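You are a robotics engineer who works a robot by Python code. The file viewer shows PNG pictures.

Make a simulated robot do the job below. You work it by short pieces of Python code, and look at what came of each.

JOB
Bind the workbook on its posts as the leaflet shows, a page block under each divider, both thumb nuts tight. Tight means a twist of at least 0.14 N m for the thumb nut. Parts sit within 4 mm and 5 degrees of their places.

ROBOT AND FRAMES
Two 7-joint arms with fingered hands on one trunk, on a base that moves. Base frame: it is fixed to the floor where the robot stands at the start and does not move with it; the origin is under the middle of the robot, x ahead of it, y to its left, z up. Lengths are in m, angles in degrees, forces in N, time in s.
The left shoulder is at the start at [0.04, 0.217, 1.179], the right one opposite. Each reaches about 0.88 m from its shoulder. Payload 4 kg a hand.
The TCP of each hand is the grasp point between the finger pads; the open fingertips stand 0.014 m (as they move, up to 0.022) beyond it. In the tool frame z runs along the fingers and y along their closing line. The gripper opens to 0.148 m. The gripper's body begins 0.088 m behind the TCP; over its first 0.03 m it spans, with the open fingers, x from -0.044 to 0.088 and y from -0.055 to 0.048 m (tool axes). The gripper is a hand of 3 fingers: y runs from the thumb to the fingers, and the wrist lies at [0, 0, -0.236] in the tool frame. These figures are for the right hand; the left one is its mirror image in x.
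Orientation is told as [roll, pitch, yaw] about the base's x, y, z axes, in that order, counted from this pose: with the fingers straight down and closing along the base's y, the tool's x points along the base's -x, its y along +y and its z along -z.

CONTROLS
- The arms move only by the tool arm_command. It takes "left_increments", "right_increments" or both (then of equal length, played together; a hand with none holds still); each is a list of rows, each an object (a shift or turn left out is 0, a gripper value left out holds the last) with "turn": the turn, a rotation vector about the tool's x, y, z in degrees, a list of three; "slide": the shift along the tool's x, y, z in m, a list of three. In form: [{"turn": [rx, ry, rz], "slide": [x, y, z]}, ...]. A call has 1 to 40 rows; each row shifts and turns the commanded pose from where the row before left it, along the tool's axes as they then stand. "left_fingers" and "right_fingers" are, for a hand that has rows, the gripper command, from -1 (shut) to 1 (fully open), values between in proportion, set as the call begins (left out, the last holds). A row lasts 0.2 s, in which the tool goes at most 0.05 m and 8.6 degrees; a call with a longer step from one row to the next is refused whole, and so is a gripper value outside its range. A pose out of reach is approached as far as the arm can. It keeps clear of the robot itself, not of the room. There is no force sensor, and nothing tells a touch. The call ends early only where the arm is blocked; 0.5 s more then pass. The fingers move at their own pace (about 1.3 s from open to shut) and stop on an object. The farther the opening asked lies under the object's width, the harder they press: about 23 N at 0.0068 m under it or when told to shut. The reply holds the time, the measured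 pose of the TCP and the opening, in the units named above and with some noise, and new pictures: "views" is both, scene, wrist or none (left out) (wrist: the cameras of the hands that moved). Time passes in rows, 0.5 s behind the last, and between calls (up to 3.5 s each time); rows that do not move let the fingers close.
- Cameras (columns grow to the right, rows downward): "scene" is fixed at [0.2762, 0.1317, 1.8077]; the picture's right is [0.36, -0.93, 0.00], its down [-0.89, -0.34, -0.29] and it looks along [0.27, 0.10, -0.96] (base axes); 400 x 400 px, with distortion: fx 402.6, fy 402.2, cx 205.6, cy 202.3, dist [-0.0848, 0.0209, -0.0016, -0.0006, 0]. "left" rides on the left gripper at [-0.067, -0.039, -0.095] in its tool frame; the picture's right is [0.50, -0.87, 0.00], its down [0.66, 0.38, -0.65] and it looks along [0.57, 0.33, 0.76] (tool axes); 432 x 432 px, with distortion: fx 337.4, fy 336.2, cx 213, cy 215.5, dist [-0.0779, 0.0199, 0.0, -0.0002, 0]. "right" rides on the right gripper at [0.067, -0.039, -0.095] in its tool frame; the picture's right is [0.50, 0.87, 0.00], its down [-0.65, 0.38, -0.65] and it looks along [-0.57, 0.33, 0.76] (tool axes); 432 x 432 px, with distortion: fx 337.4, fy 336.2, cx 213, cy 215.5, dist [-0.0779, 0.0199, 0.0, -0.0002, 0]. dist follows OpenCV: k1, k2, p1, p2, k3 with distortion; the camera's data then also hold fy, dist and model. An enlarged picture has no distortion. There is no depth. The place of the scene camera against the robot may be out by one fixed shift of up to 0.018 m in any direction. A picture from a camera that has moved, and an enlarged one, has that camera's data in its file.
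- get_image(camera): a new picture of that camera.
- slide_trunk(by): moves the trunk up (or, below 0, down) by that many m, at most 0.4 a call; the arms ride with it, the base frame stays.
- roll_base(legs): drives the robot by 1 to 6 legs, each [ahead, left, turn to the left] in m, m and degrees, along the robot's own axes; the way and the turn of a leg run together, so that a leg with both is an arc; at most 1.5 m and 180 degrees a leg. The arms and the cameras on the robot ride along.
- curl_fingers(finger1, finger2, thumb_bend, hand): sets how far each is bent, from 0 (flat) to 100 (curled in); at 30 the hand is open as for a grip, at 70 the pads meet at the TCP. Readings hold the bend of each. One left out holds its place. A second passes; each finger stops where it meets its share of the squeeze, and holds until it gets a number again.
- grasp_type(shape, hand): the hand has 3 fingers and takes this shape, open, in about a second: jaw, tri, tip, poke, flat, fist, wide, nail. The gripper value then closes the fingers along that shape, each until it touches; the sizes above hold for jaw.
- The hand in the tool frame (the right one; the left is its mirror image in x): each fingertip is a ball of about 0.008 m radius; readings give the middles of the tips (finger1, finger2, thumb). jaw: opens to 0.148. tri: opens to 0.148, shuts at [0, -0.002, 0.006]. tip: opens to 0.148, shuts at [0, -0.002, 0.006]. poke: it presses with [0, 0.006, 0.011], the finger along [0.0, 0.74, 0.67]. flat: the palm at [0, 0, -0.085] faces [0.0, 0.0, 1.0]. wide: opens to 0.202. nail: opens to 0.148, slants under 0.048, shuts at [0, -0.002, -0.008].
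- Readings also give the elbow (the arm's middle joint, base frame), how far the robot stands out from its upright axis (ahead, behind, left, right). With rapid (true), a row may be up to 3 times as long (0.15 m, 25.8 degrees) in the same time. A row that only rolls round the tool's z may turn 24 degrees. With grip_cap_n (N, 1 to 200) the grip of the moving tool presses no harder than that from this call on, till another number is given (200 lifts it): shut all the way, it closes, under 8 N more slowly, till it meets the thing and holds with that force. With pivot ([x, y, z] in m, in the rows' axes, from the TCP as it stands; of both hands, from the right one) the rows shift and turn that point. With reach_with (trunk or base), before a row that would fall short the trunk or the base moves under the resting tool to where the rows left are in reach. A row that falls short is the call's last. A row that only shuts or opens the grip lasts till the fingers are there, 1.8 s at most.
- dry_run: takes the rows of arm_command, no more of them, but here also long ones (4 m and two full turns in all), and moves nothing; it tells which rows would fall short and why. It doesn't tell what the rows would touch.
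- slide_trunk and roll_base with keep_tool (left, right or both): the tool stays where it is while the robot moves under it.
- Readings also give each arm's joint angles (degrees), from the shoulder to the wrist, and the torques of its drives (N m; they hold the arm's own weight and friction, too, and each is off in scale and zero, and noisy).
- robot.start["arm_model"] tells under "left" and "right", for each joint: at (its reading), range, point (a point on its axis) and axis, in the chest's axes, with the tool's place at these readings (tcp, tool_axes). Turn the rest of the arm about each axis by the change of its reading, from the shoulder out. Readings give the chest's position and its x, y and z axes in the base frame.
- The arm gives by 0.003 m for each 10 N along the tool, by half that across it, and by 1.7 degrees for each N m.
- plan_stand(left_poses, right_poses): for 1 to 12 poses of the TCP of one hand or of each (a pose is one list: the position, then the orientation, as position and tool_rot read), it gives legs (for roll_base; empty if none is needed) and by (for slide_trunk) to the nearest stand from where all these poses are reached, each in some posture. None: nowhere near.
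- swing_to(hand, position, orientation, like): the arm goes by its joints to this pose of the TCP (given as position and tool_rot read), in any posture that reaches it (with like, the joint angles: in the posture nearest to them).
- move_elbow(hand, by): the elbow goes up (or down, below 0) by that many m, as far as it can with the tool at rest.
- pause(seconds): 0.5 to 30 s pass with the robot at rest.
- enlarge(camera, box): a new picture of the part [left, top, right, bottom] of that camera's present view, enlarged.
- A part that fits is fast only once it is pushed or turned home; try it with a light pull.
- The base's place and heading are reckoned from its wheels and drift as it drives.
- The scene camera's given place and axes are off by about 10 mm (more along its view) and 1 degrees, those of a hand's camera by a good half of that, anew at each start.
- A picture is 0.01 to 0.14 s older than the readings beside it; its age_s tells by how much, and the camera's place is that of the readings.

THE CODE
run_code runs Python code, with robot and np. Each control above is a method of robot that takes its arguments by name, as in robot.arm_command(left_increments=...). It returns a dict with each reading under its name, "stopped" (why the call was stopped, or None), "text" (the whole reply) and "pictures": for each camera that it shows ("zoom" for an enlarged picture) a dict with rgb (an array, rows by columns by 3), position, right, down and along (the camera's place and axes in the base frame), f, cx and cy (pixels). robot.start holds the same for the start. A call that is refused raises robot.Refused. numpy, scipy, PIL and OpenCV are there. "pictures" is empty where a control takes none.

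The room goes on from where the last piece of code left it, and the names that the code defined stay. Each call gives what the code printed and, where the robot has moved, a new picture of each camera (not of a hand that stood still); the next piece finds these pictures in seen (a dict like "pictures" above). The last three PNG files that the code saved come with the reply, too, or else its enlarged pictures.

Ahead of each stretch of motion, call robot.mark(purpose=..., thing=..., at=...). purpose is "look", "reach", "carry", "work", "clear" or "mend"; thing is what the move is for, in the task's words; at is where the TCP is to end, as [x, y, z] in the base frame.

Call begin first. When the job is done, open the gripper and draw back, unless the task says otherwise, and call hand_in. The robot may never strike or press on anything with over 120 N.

Request:
begin()

```text
The code runs in /workdir/runs/start0.
t: 0.0
left_position: [0.1591, 0.4803, 1.0583]
left_tool_rot: [-0.1, 0.1, 0.0]
left_finger_gap: 0.1482
left_shape: jaw
left_bend: [30.0, 30.0, 30.0]
left_fingertips: [[-0.0715, 0.0409, 0.0057], [0.0701, 0.0412, 0.0065], [-0.0001, -0.0821, 0.006]]
left_joint angles: [96.5, 14.3, 65.3, 136.1, 24.0, 126.4, 71.4]
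left_joint torques: [12.24, -0.76, -4.57, -2.32, -0.1, 0.01, -0.03]
left_elbow: [0.3839, 0.3339, 1.2305]
right_position: [0.3825, 0.0279, 1.019]
right_tool_rot: [0.0, 0.2, -0.2]
right_finger_gap: 0.148
right_shape: jaw
right_bend: [30.0, 30.0, 30.0]
right_fingertips: [[0.0705, 0.0411, 0.0064], [-0.0713, 0.0413, 0.0063], [0.0, -0.0822, 0.0064]]
right_joint angles: [98.0, 10.1, -84.4, 110.4, -118.3, 114.8, 153.0]
right_joint torques: [18.09, -0.21, 6.35, 0.2, -0.21, -0.17, -0.08]
right_elbow: [0.3995, -0.2502, 1.2323]
trunk travel left (down, up): [-0.35, 0.156]
robot x, y, heading: [-0.0024, 0.0, 0.1]
stands out: [0.475, 0.276, 0.536, 0.309]
chest position: [0.0049, 0.0007, 1.1773]
chest axes: [[1.0, 0.0, -0.0042], [0.0, 1.0, -0.0014], [0.0042, 0.0014, 1.0]]
at 0 s; pictures: scene, right, left
```

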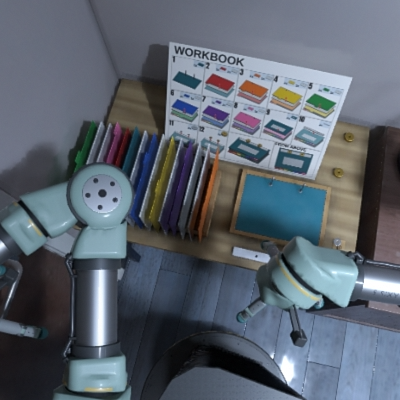

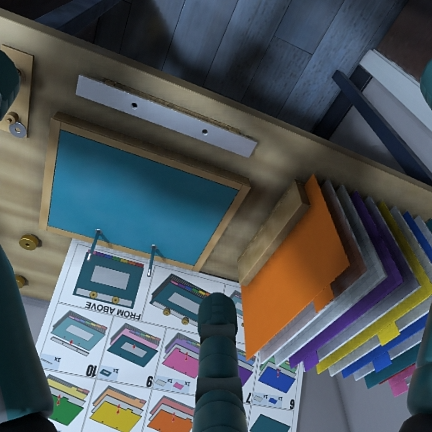

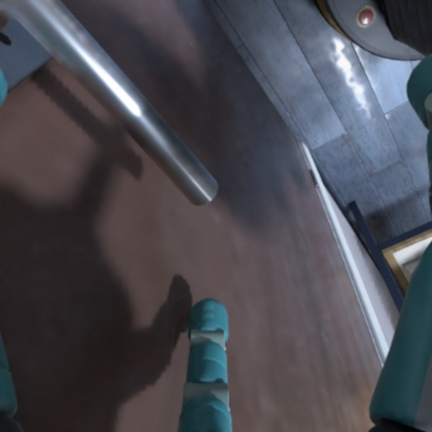

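```python
import os, json
from PIL import Image
print(os.getcwd())
print(robot.start.keys())
print(robot.start['arm_model'])
def zoom(cam, box, name=None):
    r = robot.enlarge(camera=cam, box=box)
    p = r['pictures']['zoom']
    if name: Image.fromarray(p['rgb']).save(name)
    return p
p=zoom('scene',[160,35,360,190],'z1.png')
print({k:(v if k!='rgb' else v.shape) for k,v in p.items()})
p=zoom('scene',[60,110,230,260],'z2.png')
p=zoom('scene',[215,120,375,280],'z3.png')
```

```text
/workdir/runs/start0
dict_keys(['stopped', 'text', 't', 'left_position', 'left_tool_rot', 'left_finger_gap', 'left_shape', 'left_bend', 'left_fingertips', 'left_joint angles', 'left_joint torques', 'left_elbow', 'right_position', 'right_tool_rot', 'right_finger_gap', 'right_shape', 'right_bend', 'right_fingertips', 'right_joint angles', 'right_joint torques', 'right_elbow', 'trunk travel left (down, up)', 'robot x, y, heading', 'stands out', 'chest position', 'chest axes', 'pictures', 'arm_model'])
{'left': {'at': [96.45, 14.34, 65.26, 136.1, 24.04, 126.41, 71.39], 'range': [[-66.0, 170.0], [-23.0, 147.0], [-147.0, 147.0], [2.0, 144.0], [-164.0, 164.0], [-164.0, 164.0], [-172.0, 172.0]], 'point': [[0.0351, 0.1448, 0.0012], [0.0351, 0.2149, 0.0013], [0.1405, 0.2421, 0.0137], [0.3784, 0.3318, 0.0544], [0.3141, 0.3943, 0.082], [0.1475, 0.4758, 0.1178], [0.1479, 0.4759, 0.0628]], 'axis': [[0.0, -1.0, -0.0014], [-0.1165, -0.0014, 0.9932], [-0.9622, -0.2475, -0.1132], [-0.0029, -0.4067, 0.9136], [0.8821, -0.4314, -0.1893], [0.2727, -0.8215, 0.5008], [-0.0073, -0.0016, 1.0]], 'slides': [False, False, False, False, False, False, False], 'tcp': [0.1492, 0.4762, -0.1179], 'tool_axes': [[-1.0, 0.0, -0.0073], [0.0, 1.0, 0.0016], [0.0073, 0.0016, -1.0]]}, 'right': {'at': [97.99, 10.11, -84.44, 110.37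, -118.27, 114.76, 153.01], 'range': [[-66.0, 170.0], [-23.0, 147.0], [-147.0, 147.0], [2.0, 144.0], [-164.0, 164.0], [-164.0, 164.0], [-172.0, 172.0]], 'point': [[0.0351, -0.148, 0.0008], [0.0351, -0.2182, 0.0007], [0.1419, -0.2374, 0.0161], [0.3957, -0.2529, 0.0557], [0.408, -0.1605, 0.0668], [0.372, 0.0245, 0.0792], [0.3723, 0.0247, 0.0242]], 'axis': [[0.0, -1.0, -0.0014], [0.1431, 0.0014, -0.9897], [0.9743, -0.1757, 0.1407], [-0.1593, -0.0968, 0.9825], [-0.1902, 0.9796, 0.0656], [-0.7686, 0.3951, -0.5031], [0.0053, 0.0028, -1.0]], 'slides': [False, False, False, False, False, False, False], 'tcp': [0.3733, 0.0252, -0.1565], 'tool_axes': [[-1.0, 0.0009, -0.0053], [0.0009, 1.0, 0.0028], [0.0053, 0.0028, -1.0]]}}
{'position': array([0.2762, 0.1317, 1.8077]), 'right': array([ 0.3591, -0.9333,  0.    ]), 'down': array([-0.8938, -0.3439, -0.2877]), 'along': array([ 0.2685,  0.1033, -0.9577]), 'f': 786.9, 'cx': 90.1, 'cy': 379.6, 'age_s': 0.078, 'rgb': (400, 400, 3)}
at 0 s; pictures: z1.png, z2.png, z3.png
```

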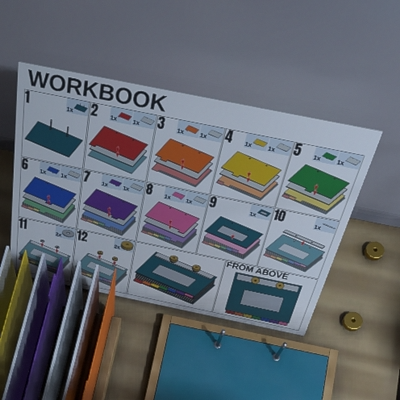

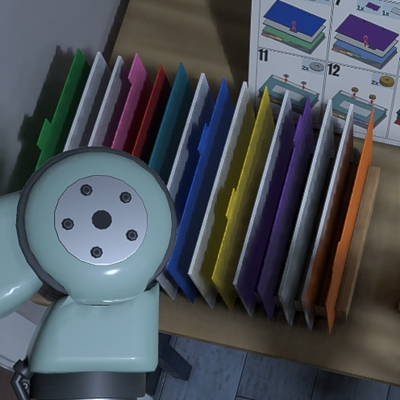

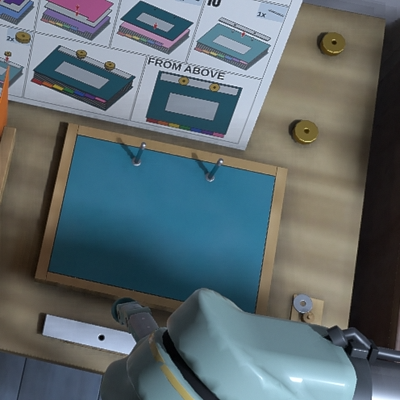

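```python
def mosaic(cam, boxes, name, cols=2, scale=1):
    ims=[robot.enlarge(camera=cam, box=b)['pictures']['zoom']['rgb'] for b in boxes]
    h=max(i.shape[0] for i in ims); w=max(i.shape[1] for i in ims)
    rows=(len(ims)+cols-1)//cols
    M=np.zeros((rows*h,cols*w,3),np.uint8)
    for k,i in enumerate(ims):
        r,c=divmod(k,cols); M[r*h:r*h+i.shape[0],c*w:c*w+i.shape[1]]=i
    im=Image.fromarray(M)
    if scale!=1: im=im.resize((int(im.width*scale),int(im.height*scale)),Image.LANCZOS)
    im.save(name)
mosaic('scene',[[168,55,235,122],[228,62,295,129],[280,70,347,137],[165,92,232,159],[222,100,289,167],[272,105,339,172]],'m1.png',cols=3)
mosaic('scene',[[165,115,232,182],[215,120,282,187],[262,128,329,195]],'m2.png',cols=3,scale=1.3)
```

```text
at 0 s; pictures: m1.png, m2.png
```

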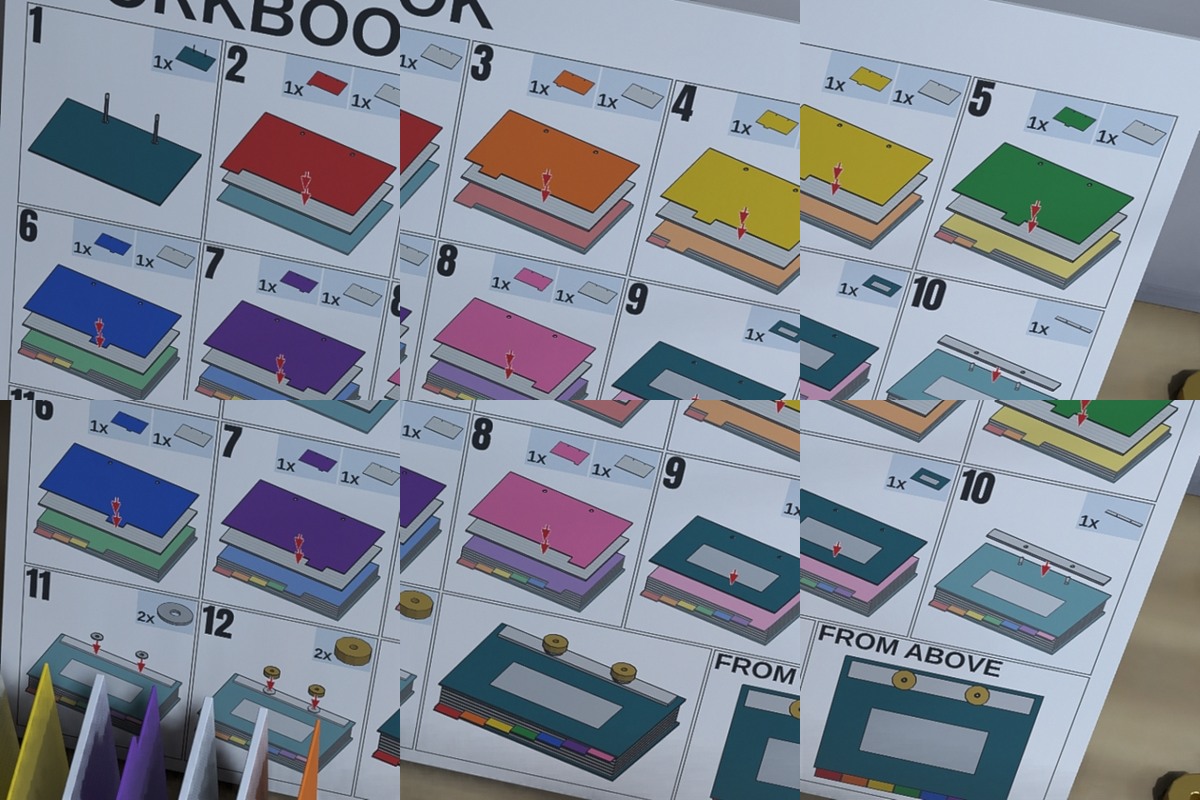

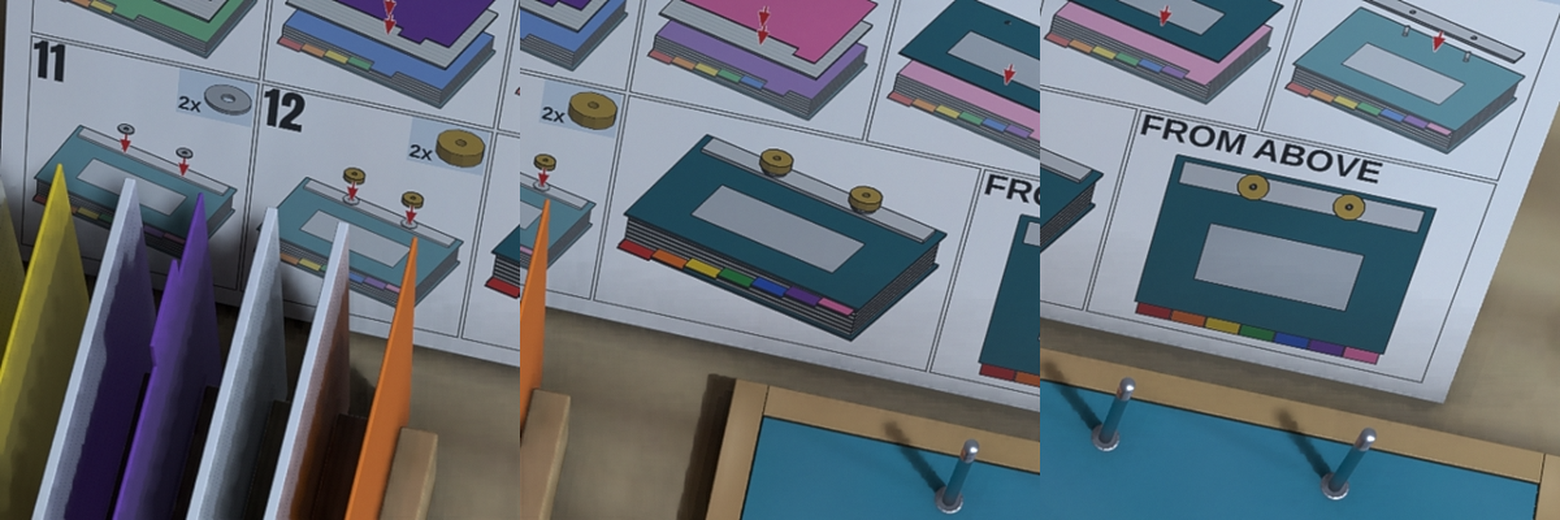

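```python
mosaic('scene',[[65,115,132,182],[115,120,182,187],[165,130,232,197],[65,180,132,247],[115,182,182,249],[165,185,232,252]],'m1.png',cols=3,scale=1.2)
mosaic('right',[[230,160,330,260],[310,170,410,270],[332,240,432,340],[230,260,330,360],[280,300,380,400],[332,310,432,410]],'m2.png',cols=3)
mosaic('right',[[0,40,108,148],[65,50,173,158],[165,80,273,188],[0,200,108,308],[60,200,168,308],[140,170,248,278]],'m3.png',cols=3)
```

```text
at 0 s; pictures: m1.png, m2.png, m3.png
```

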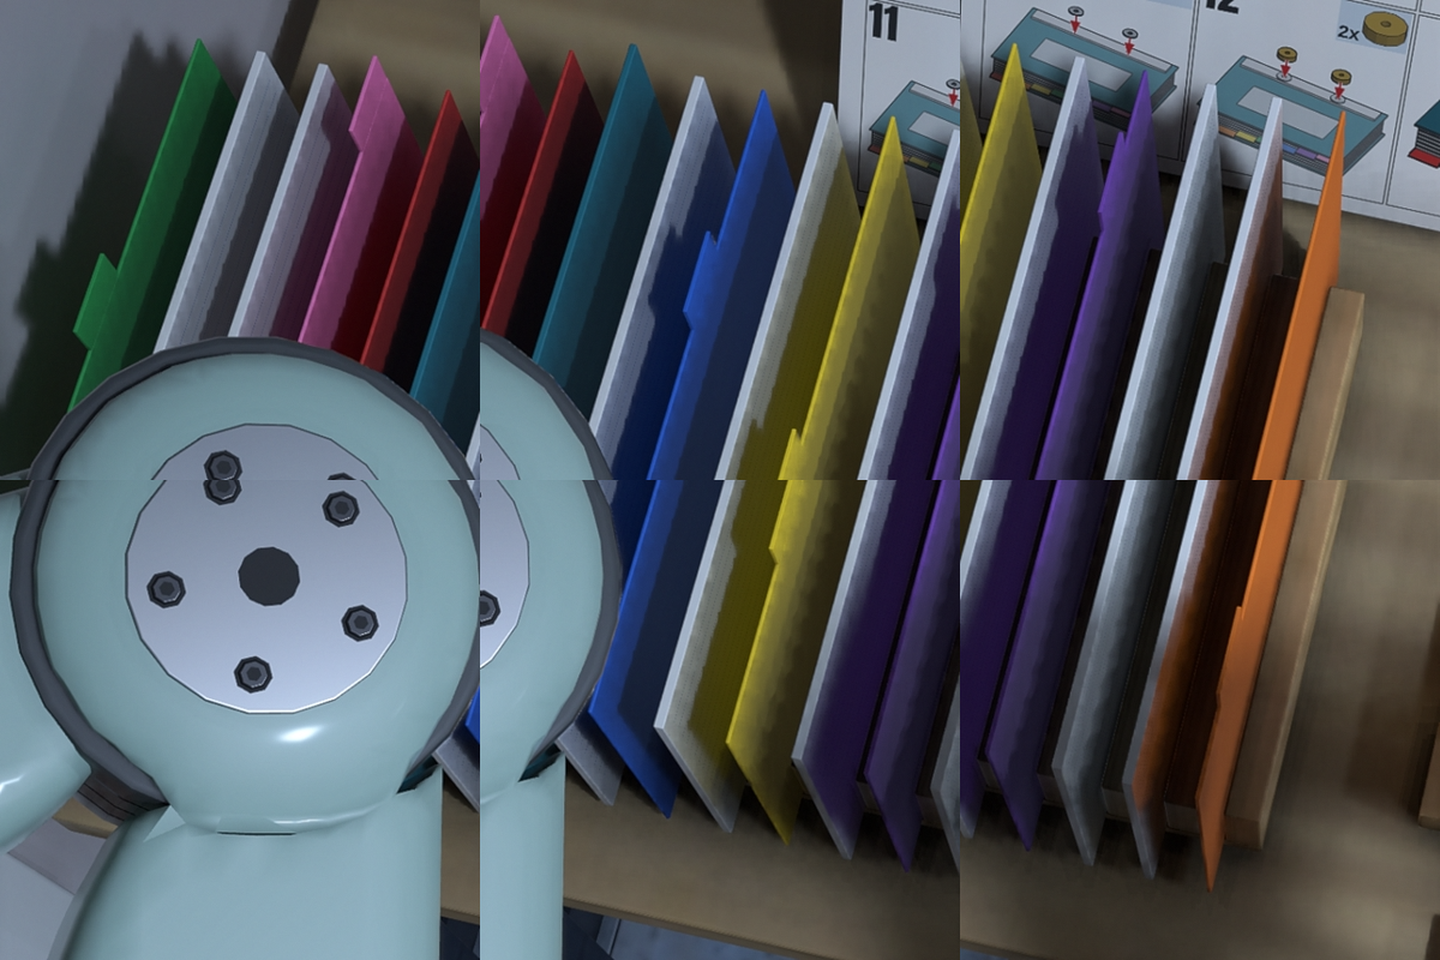

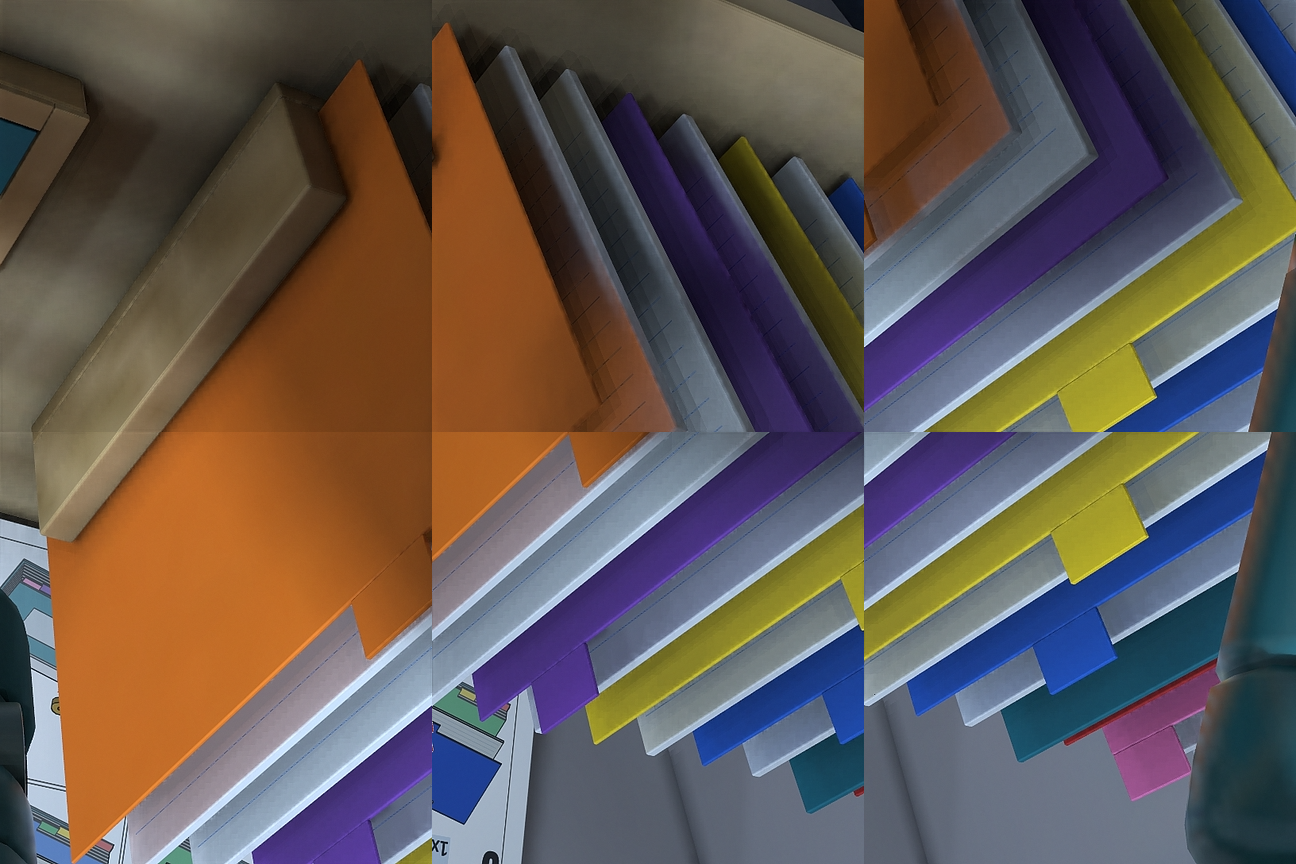

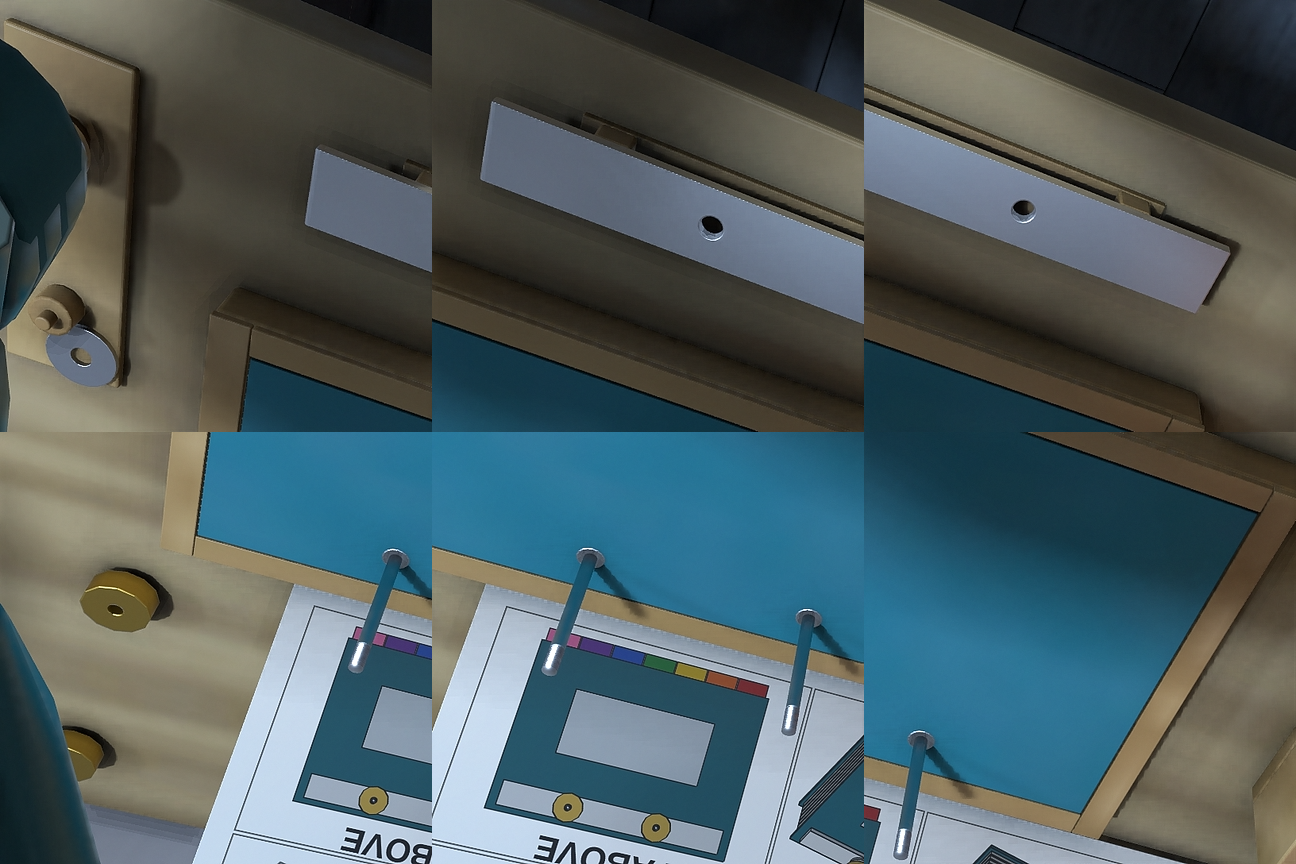

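```python
import time, cv2, pickle
from scipy.spatial.transform import Rotation as Rot
from scipy.optimize import least_squares
from PIL import ImageDraw
t0=time.time()
r=robot.get_image(camera='right')
print(time.time()-t0)
print(r.keys()); print({k:(v if k!='rgb' else v.shape) for k,v in r['pictures']['right'].items()})
t0=time.time()
r=robot.enlarge(camera='right',box=[100,100,172,172])
print(time.time()-t0)
print(r.keys()); print({k:(v if k!='rgb' else v.shape) for k,v in r['pictures']['zoom'].items()})
print(r['text'])
print([m for m in dir(robot) if not m.startswith('_')])
```

```text
0.48565053939819336
dict_keys(['stopped', 'text', 'taken', 'pictures'])
{'position': array([ 0.3141, -0.0105,  1.1119]), 'right': array([-0.5003,  0.8659,  0.0019]), 'down': array([0.6579, 0.3787, 0.651 ]), 'along': array([ 0.563 ,  0.3269, -0.759 ]), 'f': 337.4, 'cx': 213.0, 'cy': 215.5, 'fy': 336.2, 'dist': array([-0.0779,  0.0199,  0.    , -0.0002,  0.    ]), 'model': 'radial', 'age_s': 0.055, 'rgb': (432, 432, 3)}
0.31401968002319336
dict_keys(['stopped', 'text', '5.82 times; it has an f, cx and cy of its own', 'pictures'])
{'position': array([ 0.3141, -0.0105,  1.1119]), 'right': array([-0.5003,  0.8659,  0.0019]), 'down': array([0.6579, 0.3787, 0.651 ]), 'along': array([ 0.563 ,  0.3269, -0.759 ]), 'f': 1963.3, 'cx': 670.0, 'cy': 686.5, 'age_s': 0.055, 'rgb': (432, 432, 3)}
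5.82 times; it has an f, cx and cy of its own
['Refused', 'start']
at 0 s; pictures: 033_zoom.png
```

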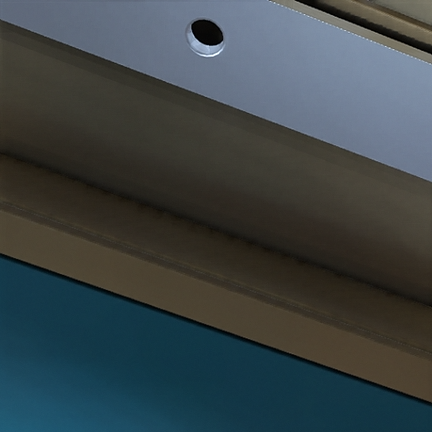

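```python
class Cam:
    def __init__(s,pos,R,f,cx,cy,img=None,info=None):
        s.pos=np.array(pos,float); s.R=np.array(R,float); s.f=f; s.cx=cx; s.cy=cy; s.img=img; s.info=info
    def ray(s,u,v):
        d=s.R@np.array([(u-s.cx)/s.f,(v-s.cy)/s.f,1.0]); return d/np.linalg.norm(d)
    def proj(s,P):
        P=np.array(P,float); q=(P-s.pos)@s.R
        return np.stack([s.cx+s.f*q[...,0]/q[...,2], s.cy+s.f*q[...,1]/q[...,2]],-1)
    def onz(s,u,v,z):
        d=s.ray(u,v); return s.pos+d*(z-s.pos[2])/d[2]
    def onplane(s,u,v,p0,n):
        d=s.ray(u,v); return s.pos+d*((np.array(p0)-s.pos)@n)/(d@n)
def big(cam, region=None, tile=None):
    """stitched undistorted 6x picture"""
    W=400 if cam=='scene' else 432
    if tile is None: tile=W//6+1
    if region is None: region=[0,0,W,W]
    l,t,rr,b=region
    step=tile-12
    def starts(a,bb):
        if bb-a<=tile: return [int(min(max(a,0),W-tile))]
        n=int(np.ceil((bb-a-tile)/step))+1
        return [int(round(x)) for x in np.linspace(a,bb-tile,n)]
    ps=[]
    for y in starts(t,b):
        for x in starts(l,rr):
            ps.append(robot.enlarge(camera=cam,box=[x,y,x+tile,y+tile])['pictures']['zoom'])
    F=2400.0 if cam=='scene' else 2000.0
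    C=1400.0
    N=2800
    acc=np.zeros((N,N,3),np.float32); wt=np.zeros((N,N),np.float32)
    for p in ps:
        k=F/p['f']; h,w=p['rgb'].shape[:2]
        M=np.array([[k,0,C-k*p['cx']],[0,k,C-k*p['cy']]])
        yy,xx=np.mgrid[0:h,0:w]
        ww=(np.minimum(np.minimum(xx,w-1-xx),np.minimum(yy,h-1-yy)).astype(np.float32))**2
        W2=cv2.warpAffine(ww,M,(N,N),flags=cv2.INTER_LINEAR)
        I2=cv2.warpAffine(p['rgb'],M,(N,N),flags=cv2.INTER_CUBIC,borderMode=cv2.BORDER_REPLICATE).astype(np.float32)
        acc+=I2*W2[...,None]; wt+=W2
    img=(acc/np.maximum(wt,1e-6)[...,None]).clip(0,255).astype(np.uint8)
    pos=np.mean([p['position'] for p in ps],0)
    R=np.mean([np.stack([p['right'],p['down'],p['along']],1) for p in ps],0)
    U,_,Vt=np.linalg.svd(R); R=U@Vt
    return Cam(pos,R,F,C,C,img,info={'cam':cam,'n':len(ps),'spread':np.ptp([p['position'] for p in ps],axis=0)})
def show(c, box, name, scale=None, grid=100, pts=None, lines=None, gamma=1.0):
    l,t,r,b=[int(x) for x in box]
    if scale is None: scale=1000/max(r-l,b-t)
    im=Image.fromarray(c.img).crop((l,t,r,b)).resize((int((r-l)*scale),int((b-t)*scale)),Image.BICUBIC)
    if gamma!=1.0: im=Image.fromarray((255*(np.asarray(im)/255.0)**gamma).astype(np.uint8))
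    d=ImageDraw.Draw(im)
    T=lambda u,v:((u-l+0.5)*scale-0.5,(v-t+0.5)*scale-0.5)
    if grid:
        for x in range((l//grid+1)*grid,r,grid):
            X=T(x,0)[0]; d.line([(X,0),(X,8)],fill=(255,255,0)); d.text((X+2,8),str(x),fill=(255,255,0))
            for y in range((t//grid+1)*grid,b,grid):
                Y=T(0,y)[1]; d.line([(X-2,Y),(X+2,Y)],fill=(255,255,0)); d.line([(X,Y-2),(X,Y+2)],fill=(255,255,0))
        for y in range((t//grid+1)*grid,b,grid):
            Y=T(0,y)[1]; d.line([(0,Y),(8,Y)],fill=(255,255,0)); d.text((10,Y-5),str(y),fill=(255,255,0))
    if pts is not None:
        for u,v in pts:
            X,Y=T(u,v); d.ellipse([X-3,Y-3,X+3,Y+3],outline=(255,0,0))
    if lines is not None:
        for L in lines:
            d.line([T(*q) for q in L],fill=(0,255,0))
    if name: im.save(name)
    return im
t0=time.time()
S0=big('scene',[40,30,400,300]); R0=big('right')
print(time.time()-t0,S0.info,R0.info)
show(S0,[400,400,2600,2100],'a.png',scale=0.6,grid=200)
show(R0,[0,0,2800,2800],'b.png',scale=0.45,grid=200)
```

```text
67.4981906414032 {'cam': 'scene', 'n': 35, 'spread': array([0., 0., 0.])} {'cam': 'right', 'n': 49, 'spread': array([0., 0., 0.])}
at 0 s; pictures: a.png, b.png
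```

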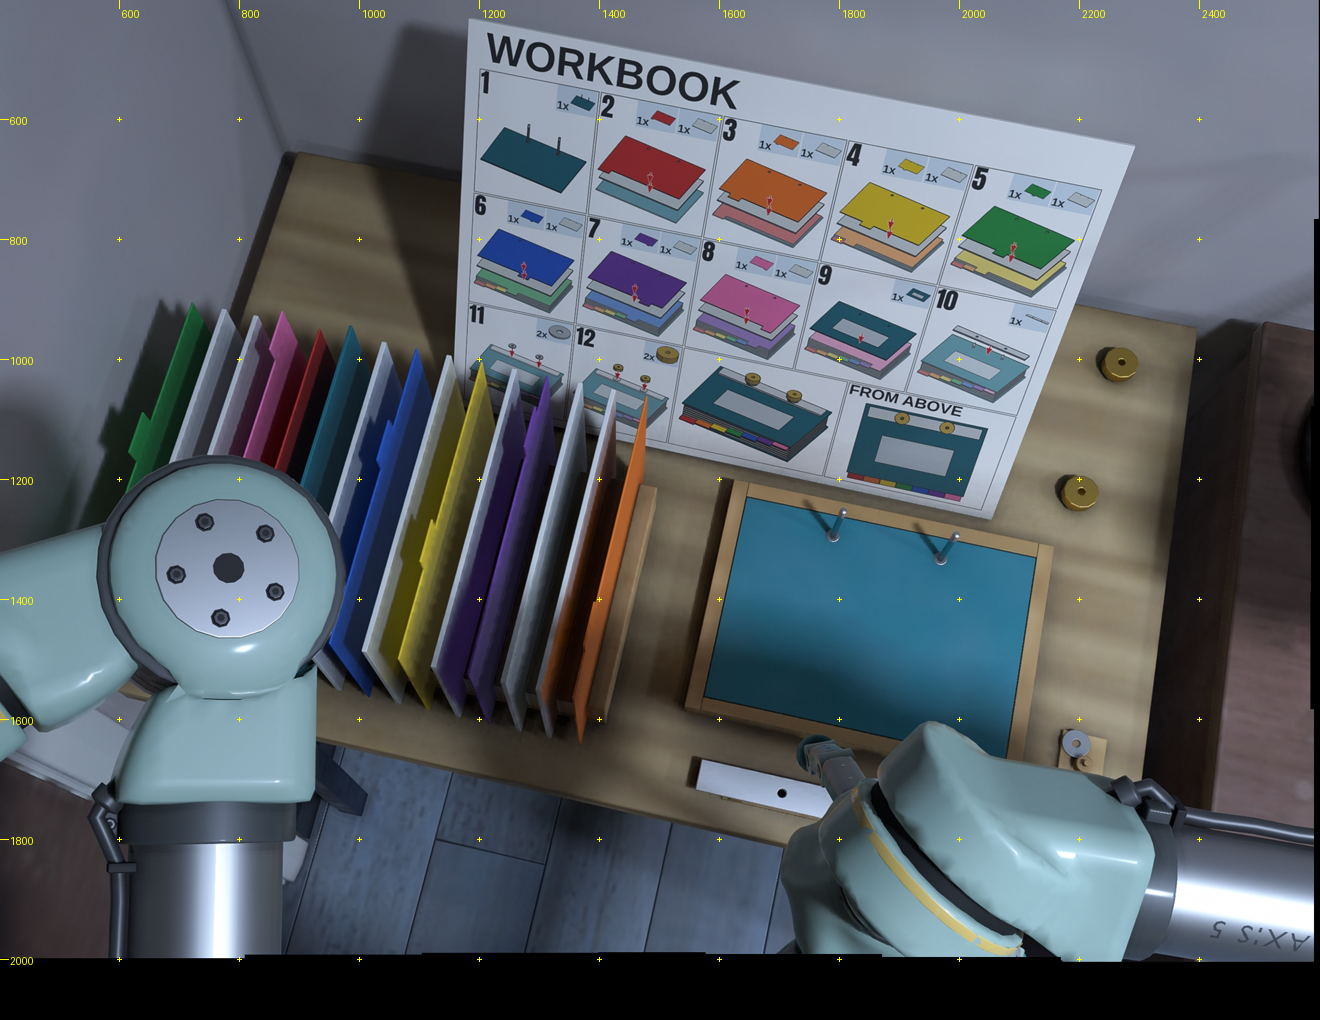

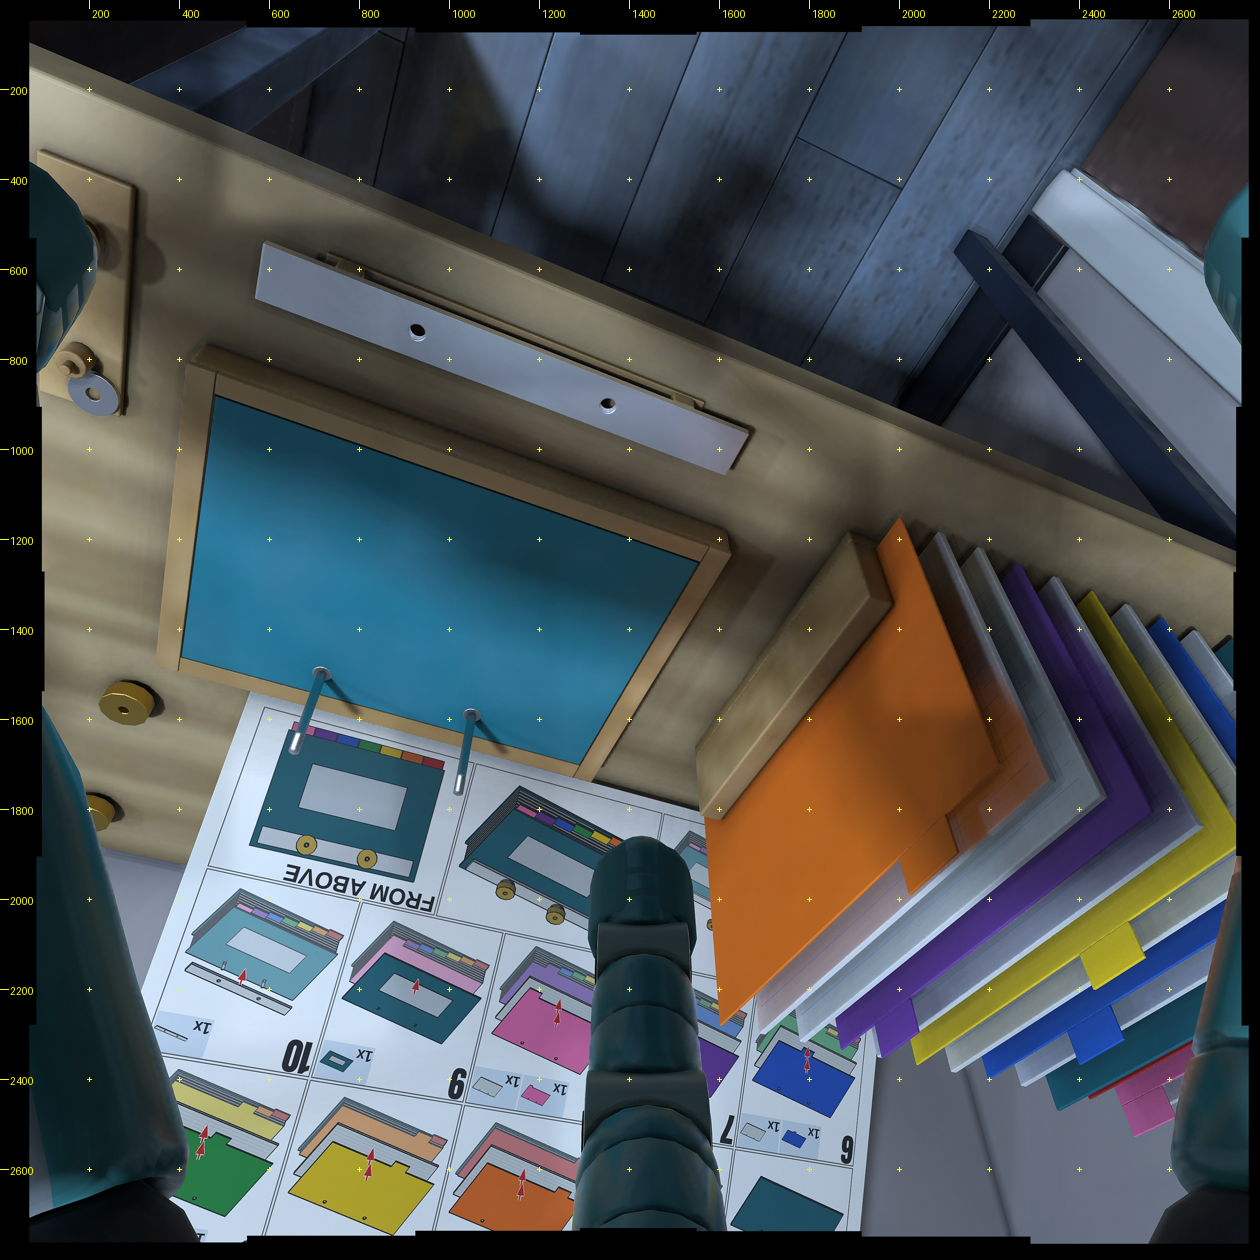

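```python
def crops(c, pts, name, half=40, scale=3, cols=5, gamma=0.7, marks=None, grid=10):
    n=len(pts); rows=(n+cols-1)//cols; W=int(2*half*scale)
    M=Image.new('RGB',(min(n,cols)*(W+4),rows*(W+4)))
    for k,(u,v) in enumerate(pts):
        u0,v0=int(round(u)),int(round(v))
        im=Image.fromarray(c.img).crop((u0-half,v0-half,u0+half,v0+half)).resize((W,W),Image.BICUBIC)
        a=np.asarray(im)/255.0
        im=Image.fromarray((255*a**gamma).astype(np.uint8))
        d=ImageDraw.Draw(im)
        T=lambda x,y:((x-(u0-half)+0.5)*scale-0.5,(y-(v0-half)+0.5)*scale-0.5)
        X,Y=T(u,v)
        for a,b in [(-14,-5),(5,14)]:
            d.line([(X+a,Y),(X+b,Y)],fill=(255,0,0)); d.line([(X,Y+a),(X,Y+b)],fill=(255,0,0))
        d.point((X,Y),fill=(255,0,0))
        for g in range(-half//grid*grid,half+1,grid):
            d.line([(X+g*scale,0),(X+g*scale,4)],fill=(255,255,0)); d.line([(0,Y+g*scale),(4,Y+g*scale)],fill=(255,255,0))
        d.text((6,W-12),'%d: %.1f,%.1f'%(k,u,v),fill=(255,255,0))
        M.paste(im,((k%cols)*(W+4),(k//cols)*(W+4)))
    M.save(name)
def tri(obs):
    A=np.zeros((3,3)); b=np.zeros(3)
    for c,(u,v) in obs:
        d=c.ray(u,v); P=np.eye(3)-np.outer(d,d); A+=P; b+=P@c.pos
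    X=np.linalg.solve(A,b)
    res=[np.linalg.norm(np.cross(X-c.pos,c.ray(*uv))) for c,uv in obs]
    return X,res
F={ 'postL_base':((1790,1297),(1049,1589)),
    'postR_base':((1969,1336),(715,1497)),
    'postL_tip':((1807,1252),(1020,1760)),
    'postR_tip':((1996,1292),(656,1667)),
    'cov_farL':((1645,1228),(1289,1703)),
    'cov_farR':((2127,1330),(403,1461)),
    'cov_nearL':((1573,1561),(1556,1252)),
    'strip_holeL':((1704,1722),(1352,903)),
    'strip_farL':((1570,1663),(1613,1054)),
    'strip_nearL':((1560,1713),(1665,957)),
    'nut1':((2204,1219),(275,1578)),
    'washer1':((2194,1641),(208,877)),
    'or_far':((1479,1058),(1604,2280)),
    'ye_far':((1203,1004),(2038,2367)),
    'bl_far':((1095,981),(2194,2395)),
    'cv_far':((985,942),(2354,2468)),
    'pu_far':((1311,1026),(1872,2334)),
    'p1_far':((1422,1049),(1693,2298)),
    'p3_near':((1121,1513),(2670,1840)),
    'or_nearbot':((1368,1640),(2001,1150)),
}
crops(S0,[v[0] for v in F.values()],'a.png'); crops(R0,[v[1] for v in F.values()],'b.png')
np.set_printoptions(precision=4,suppress=True,linewidth=160)
for k,(a,b) in F.items():
    X,res=tri([(S0,a),(R0,b)]); print(k,X,np.round(res[0]*2000,1))
```

```text
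postL_base [0.6826 0.0962 0.7527] 4.5
postR_base [0.696  0.0122 0.7498] 3.3
postL_tip [0.6847 0.0975 0.8065] 4.0
postR_tip [0.6986 0.0133 0.8035] 3.4
cov_farL [0.6899 0.1702 0.754 ] 4.4
cov_farR [ 0.7281 -0.0574  0.744 ] 1.3
cov_nearL [0.5249 0.1478 0.7592] 7.1
strip_holeL [0.4785 0.0698 0.7519] 8.6
strip_farL [0.4815 0.1335 0.7521] 8.8
strip_nearL [0.4583 0.13   0.7525] 9.7
nut1 [ 0.7992 -0.0785  0.7347] 0.1
washer1 [ 0.6042 -0.1323  0.7201] 1.0
or_far [0.6802 0.2535 0.8969] 2.9
ye_far [0.6622 0.3684 0.898 ] 0.6
bl_far [0.6565 0.4147 0.8969] 0.1
cv_far [0.6526 0.4615 0.9062] 0.0
pu_far [0.669  0.3229 0.8977] 1.0
p1_far [0.676  0.2763 0.8972] 1.2
p3_near [0.447  0.314  0.9041] 2.1
or_nearbot [0.4594 0.2201 0.7516] 7.3
at 0 s; pictures: a.png, b.png
```

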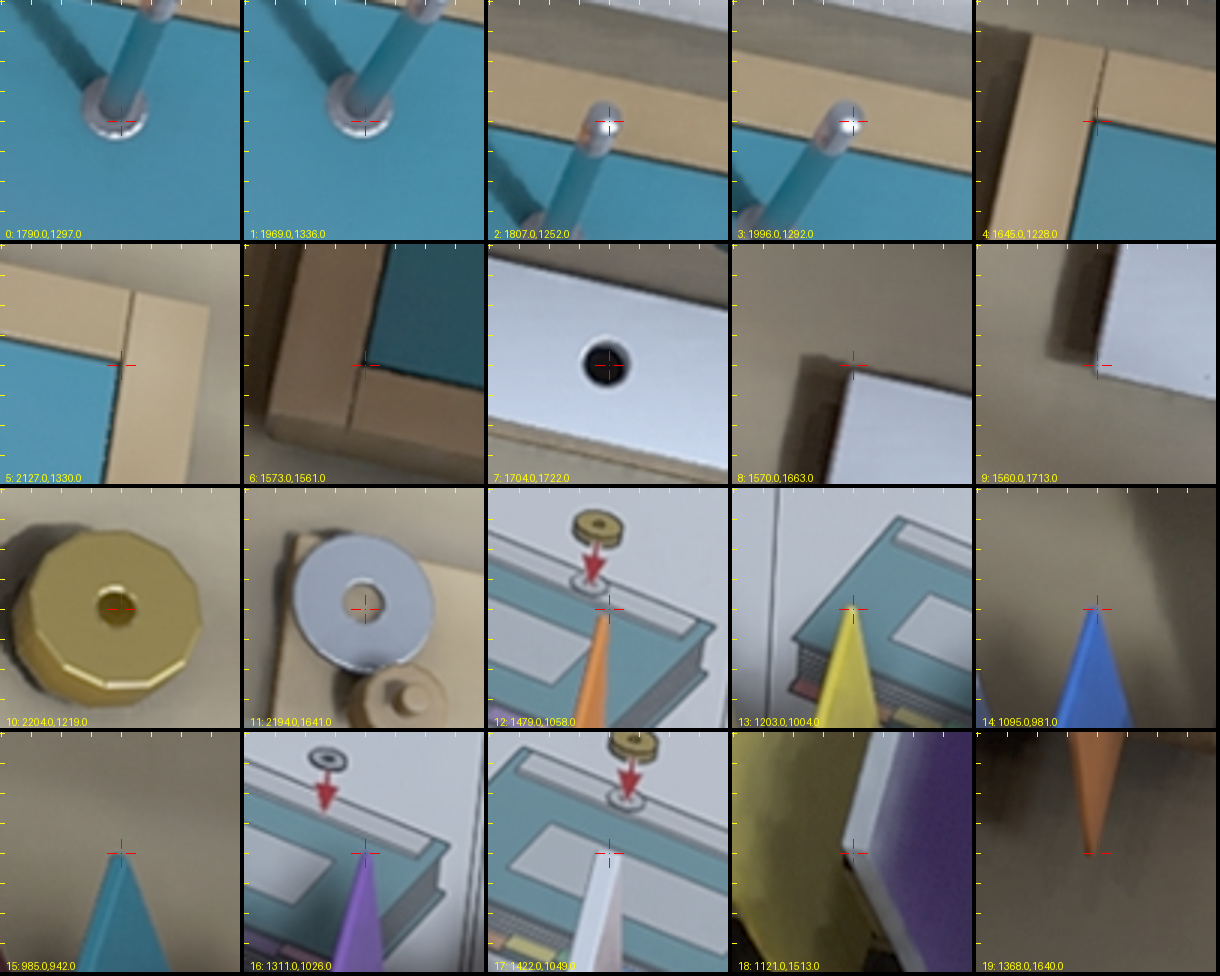

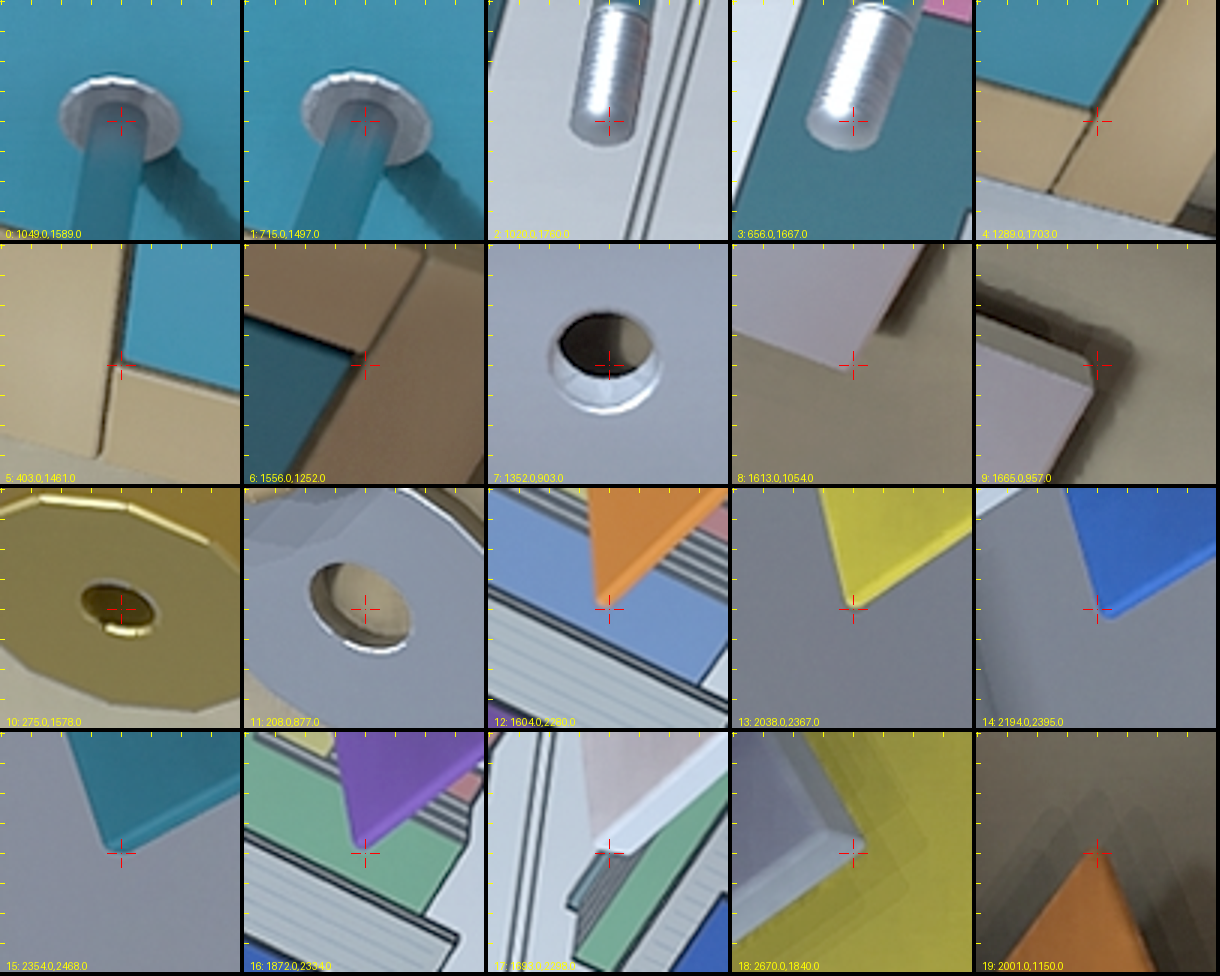

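```python
show(R0,[60,300,460,1000],'a.png',scale=1.6,grid=50,gamma=0.7)
show(S0,[2100,1550,2350,1800],'b.png',scale=3.5,grid=50,gamma=0.7)
show(R0,[1200,1800,1700,2800],'c.png',scale=1.0,grid=100,gamma=0.6)
```

```text
at 0 s; pictures: a.png, b.png, c.png
```

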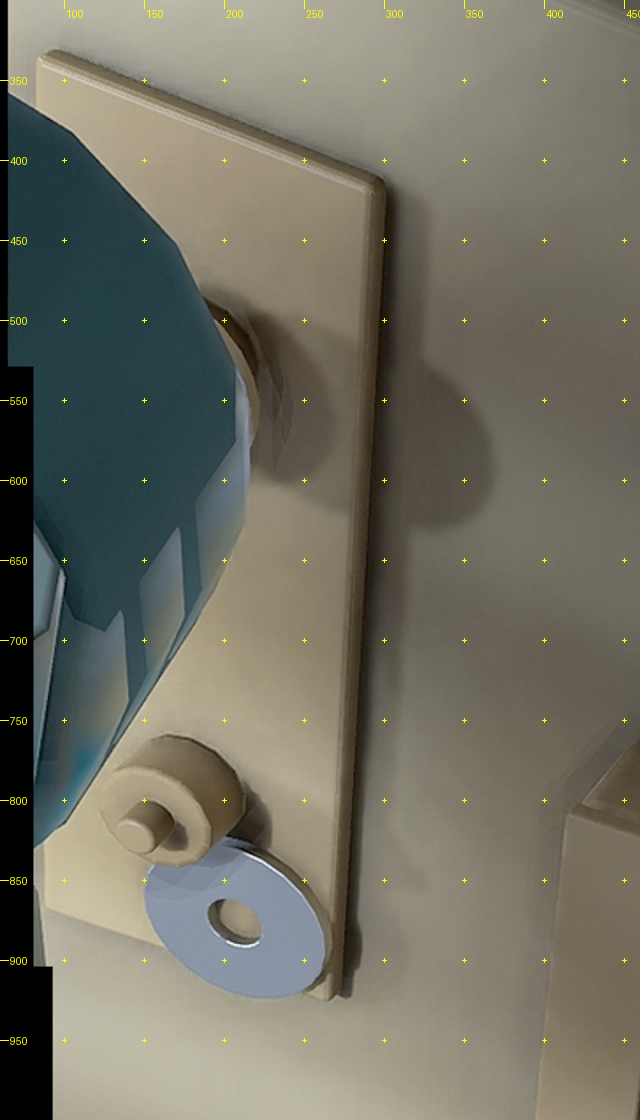

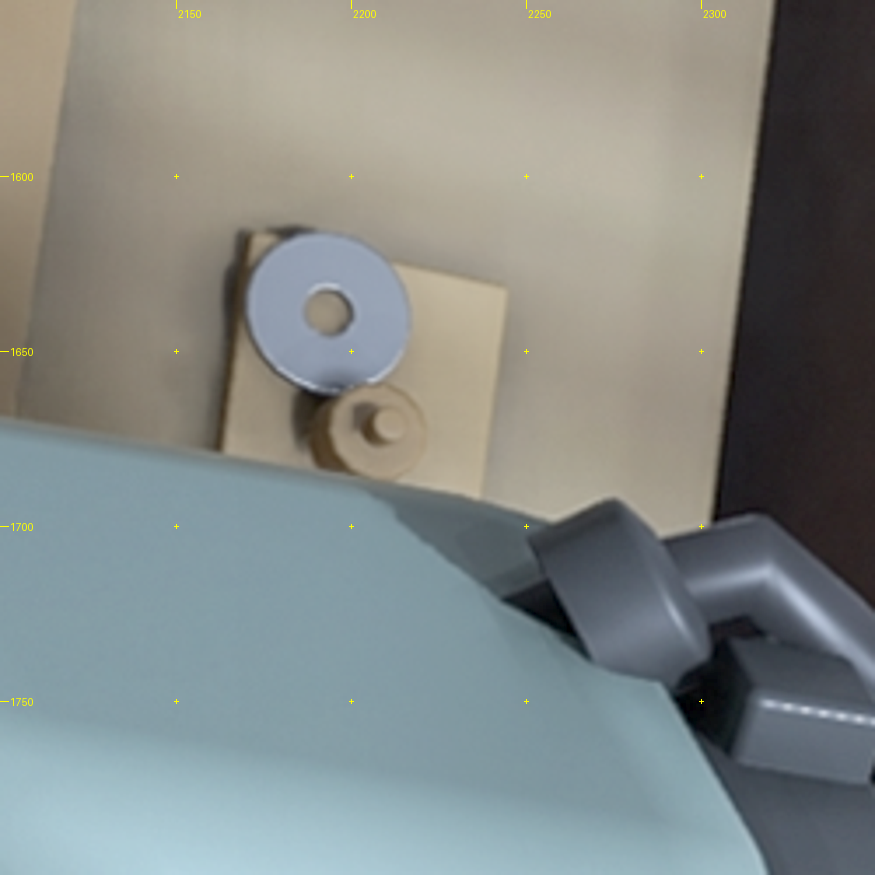

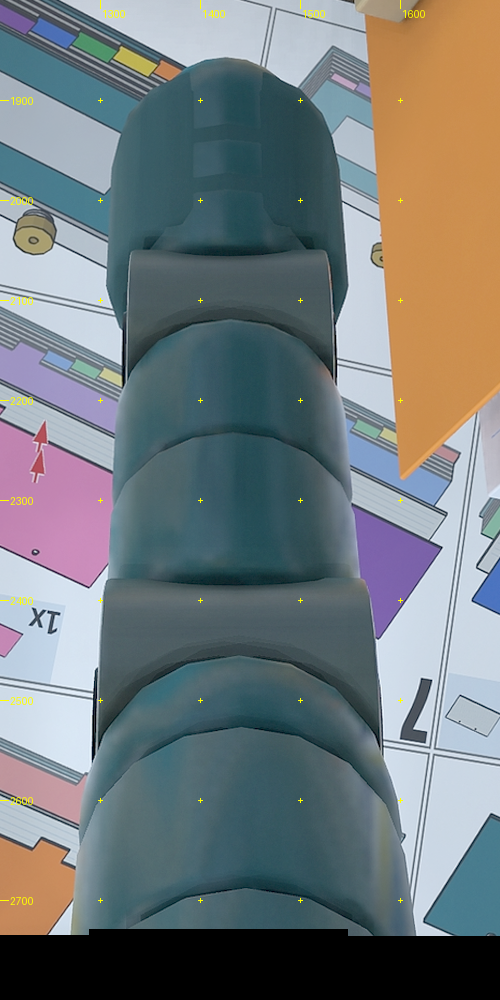

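```python
p=zoom('left',[0,0,432,432]); Image.fromarray(p['rgb']).resize((864,864),Image.BICUBIC).save('a.png')
print({k:(v if k!='rgb' else v.shape) for k,v in p.items()})
mosaic('scene',[[0,0,200,200],[200,0,400,200],[0,200,200,400],[200,200,400,400]],'b.png',cols=2,scale=1.4)
mosaic('left',[[0,0,144,144],[120,100,264,244],[288,0,432,144],[288,180,432,324]],'c.png',cols=2)
```

```text
{'position': array([0.2256, 0.4404, 1.1509]), 'right': array([-0.5014, -0.8652,  0.0019]), 'down': array([-0.6544,  0.3807,  0.6533]), 'along': array([-0.5659,  0.3263, -0.7571]), 'f': 317.5, 'cx': 212.6, 'cy': 215.3, 'age_s': 0.047, 'rgb': (432, 432, 3)}
at 0 s; pictures: a.png, b.png, c.png
```

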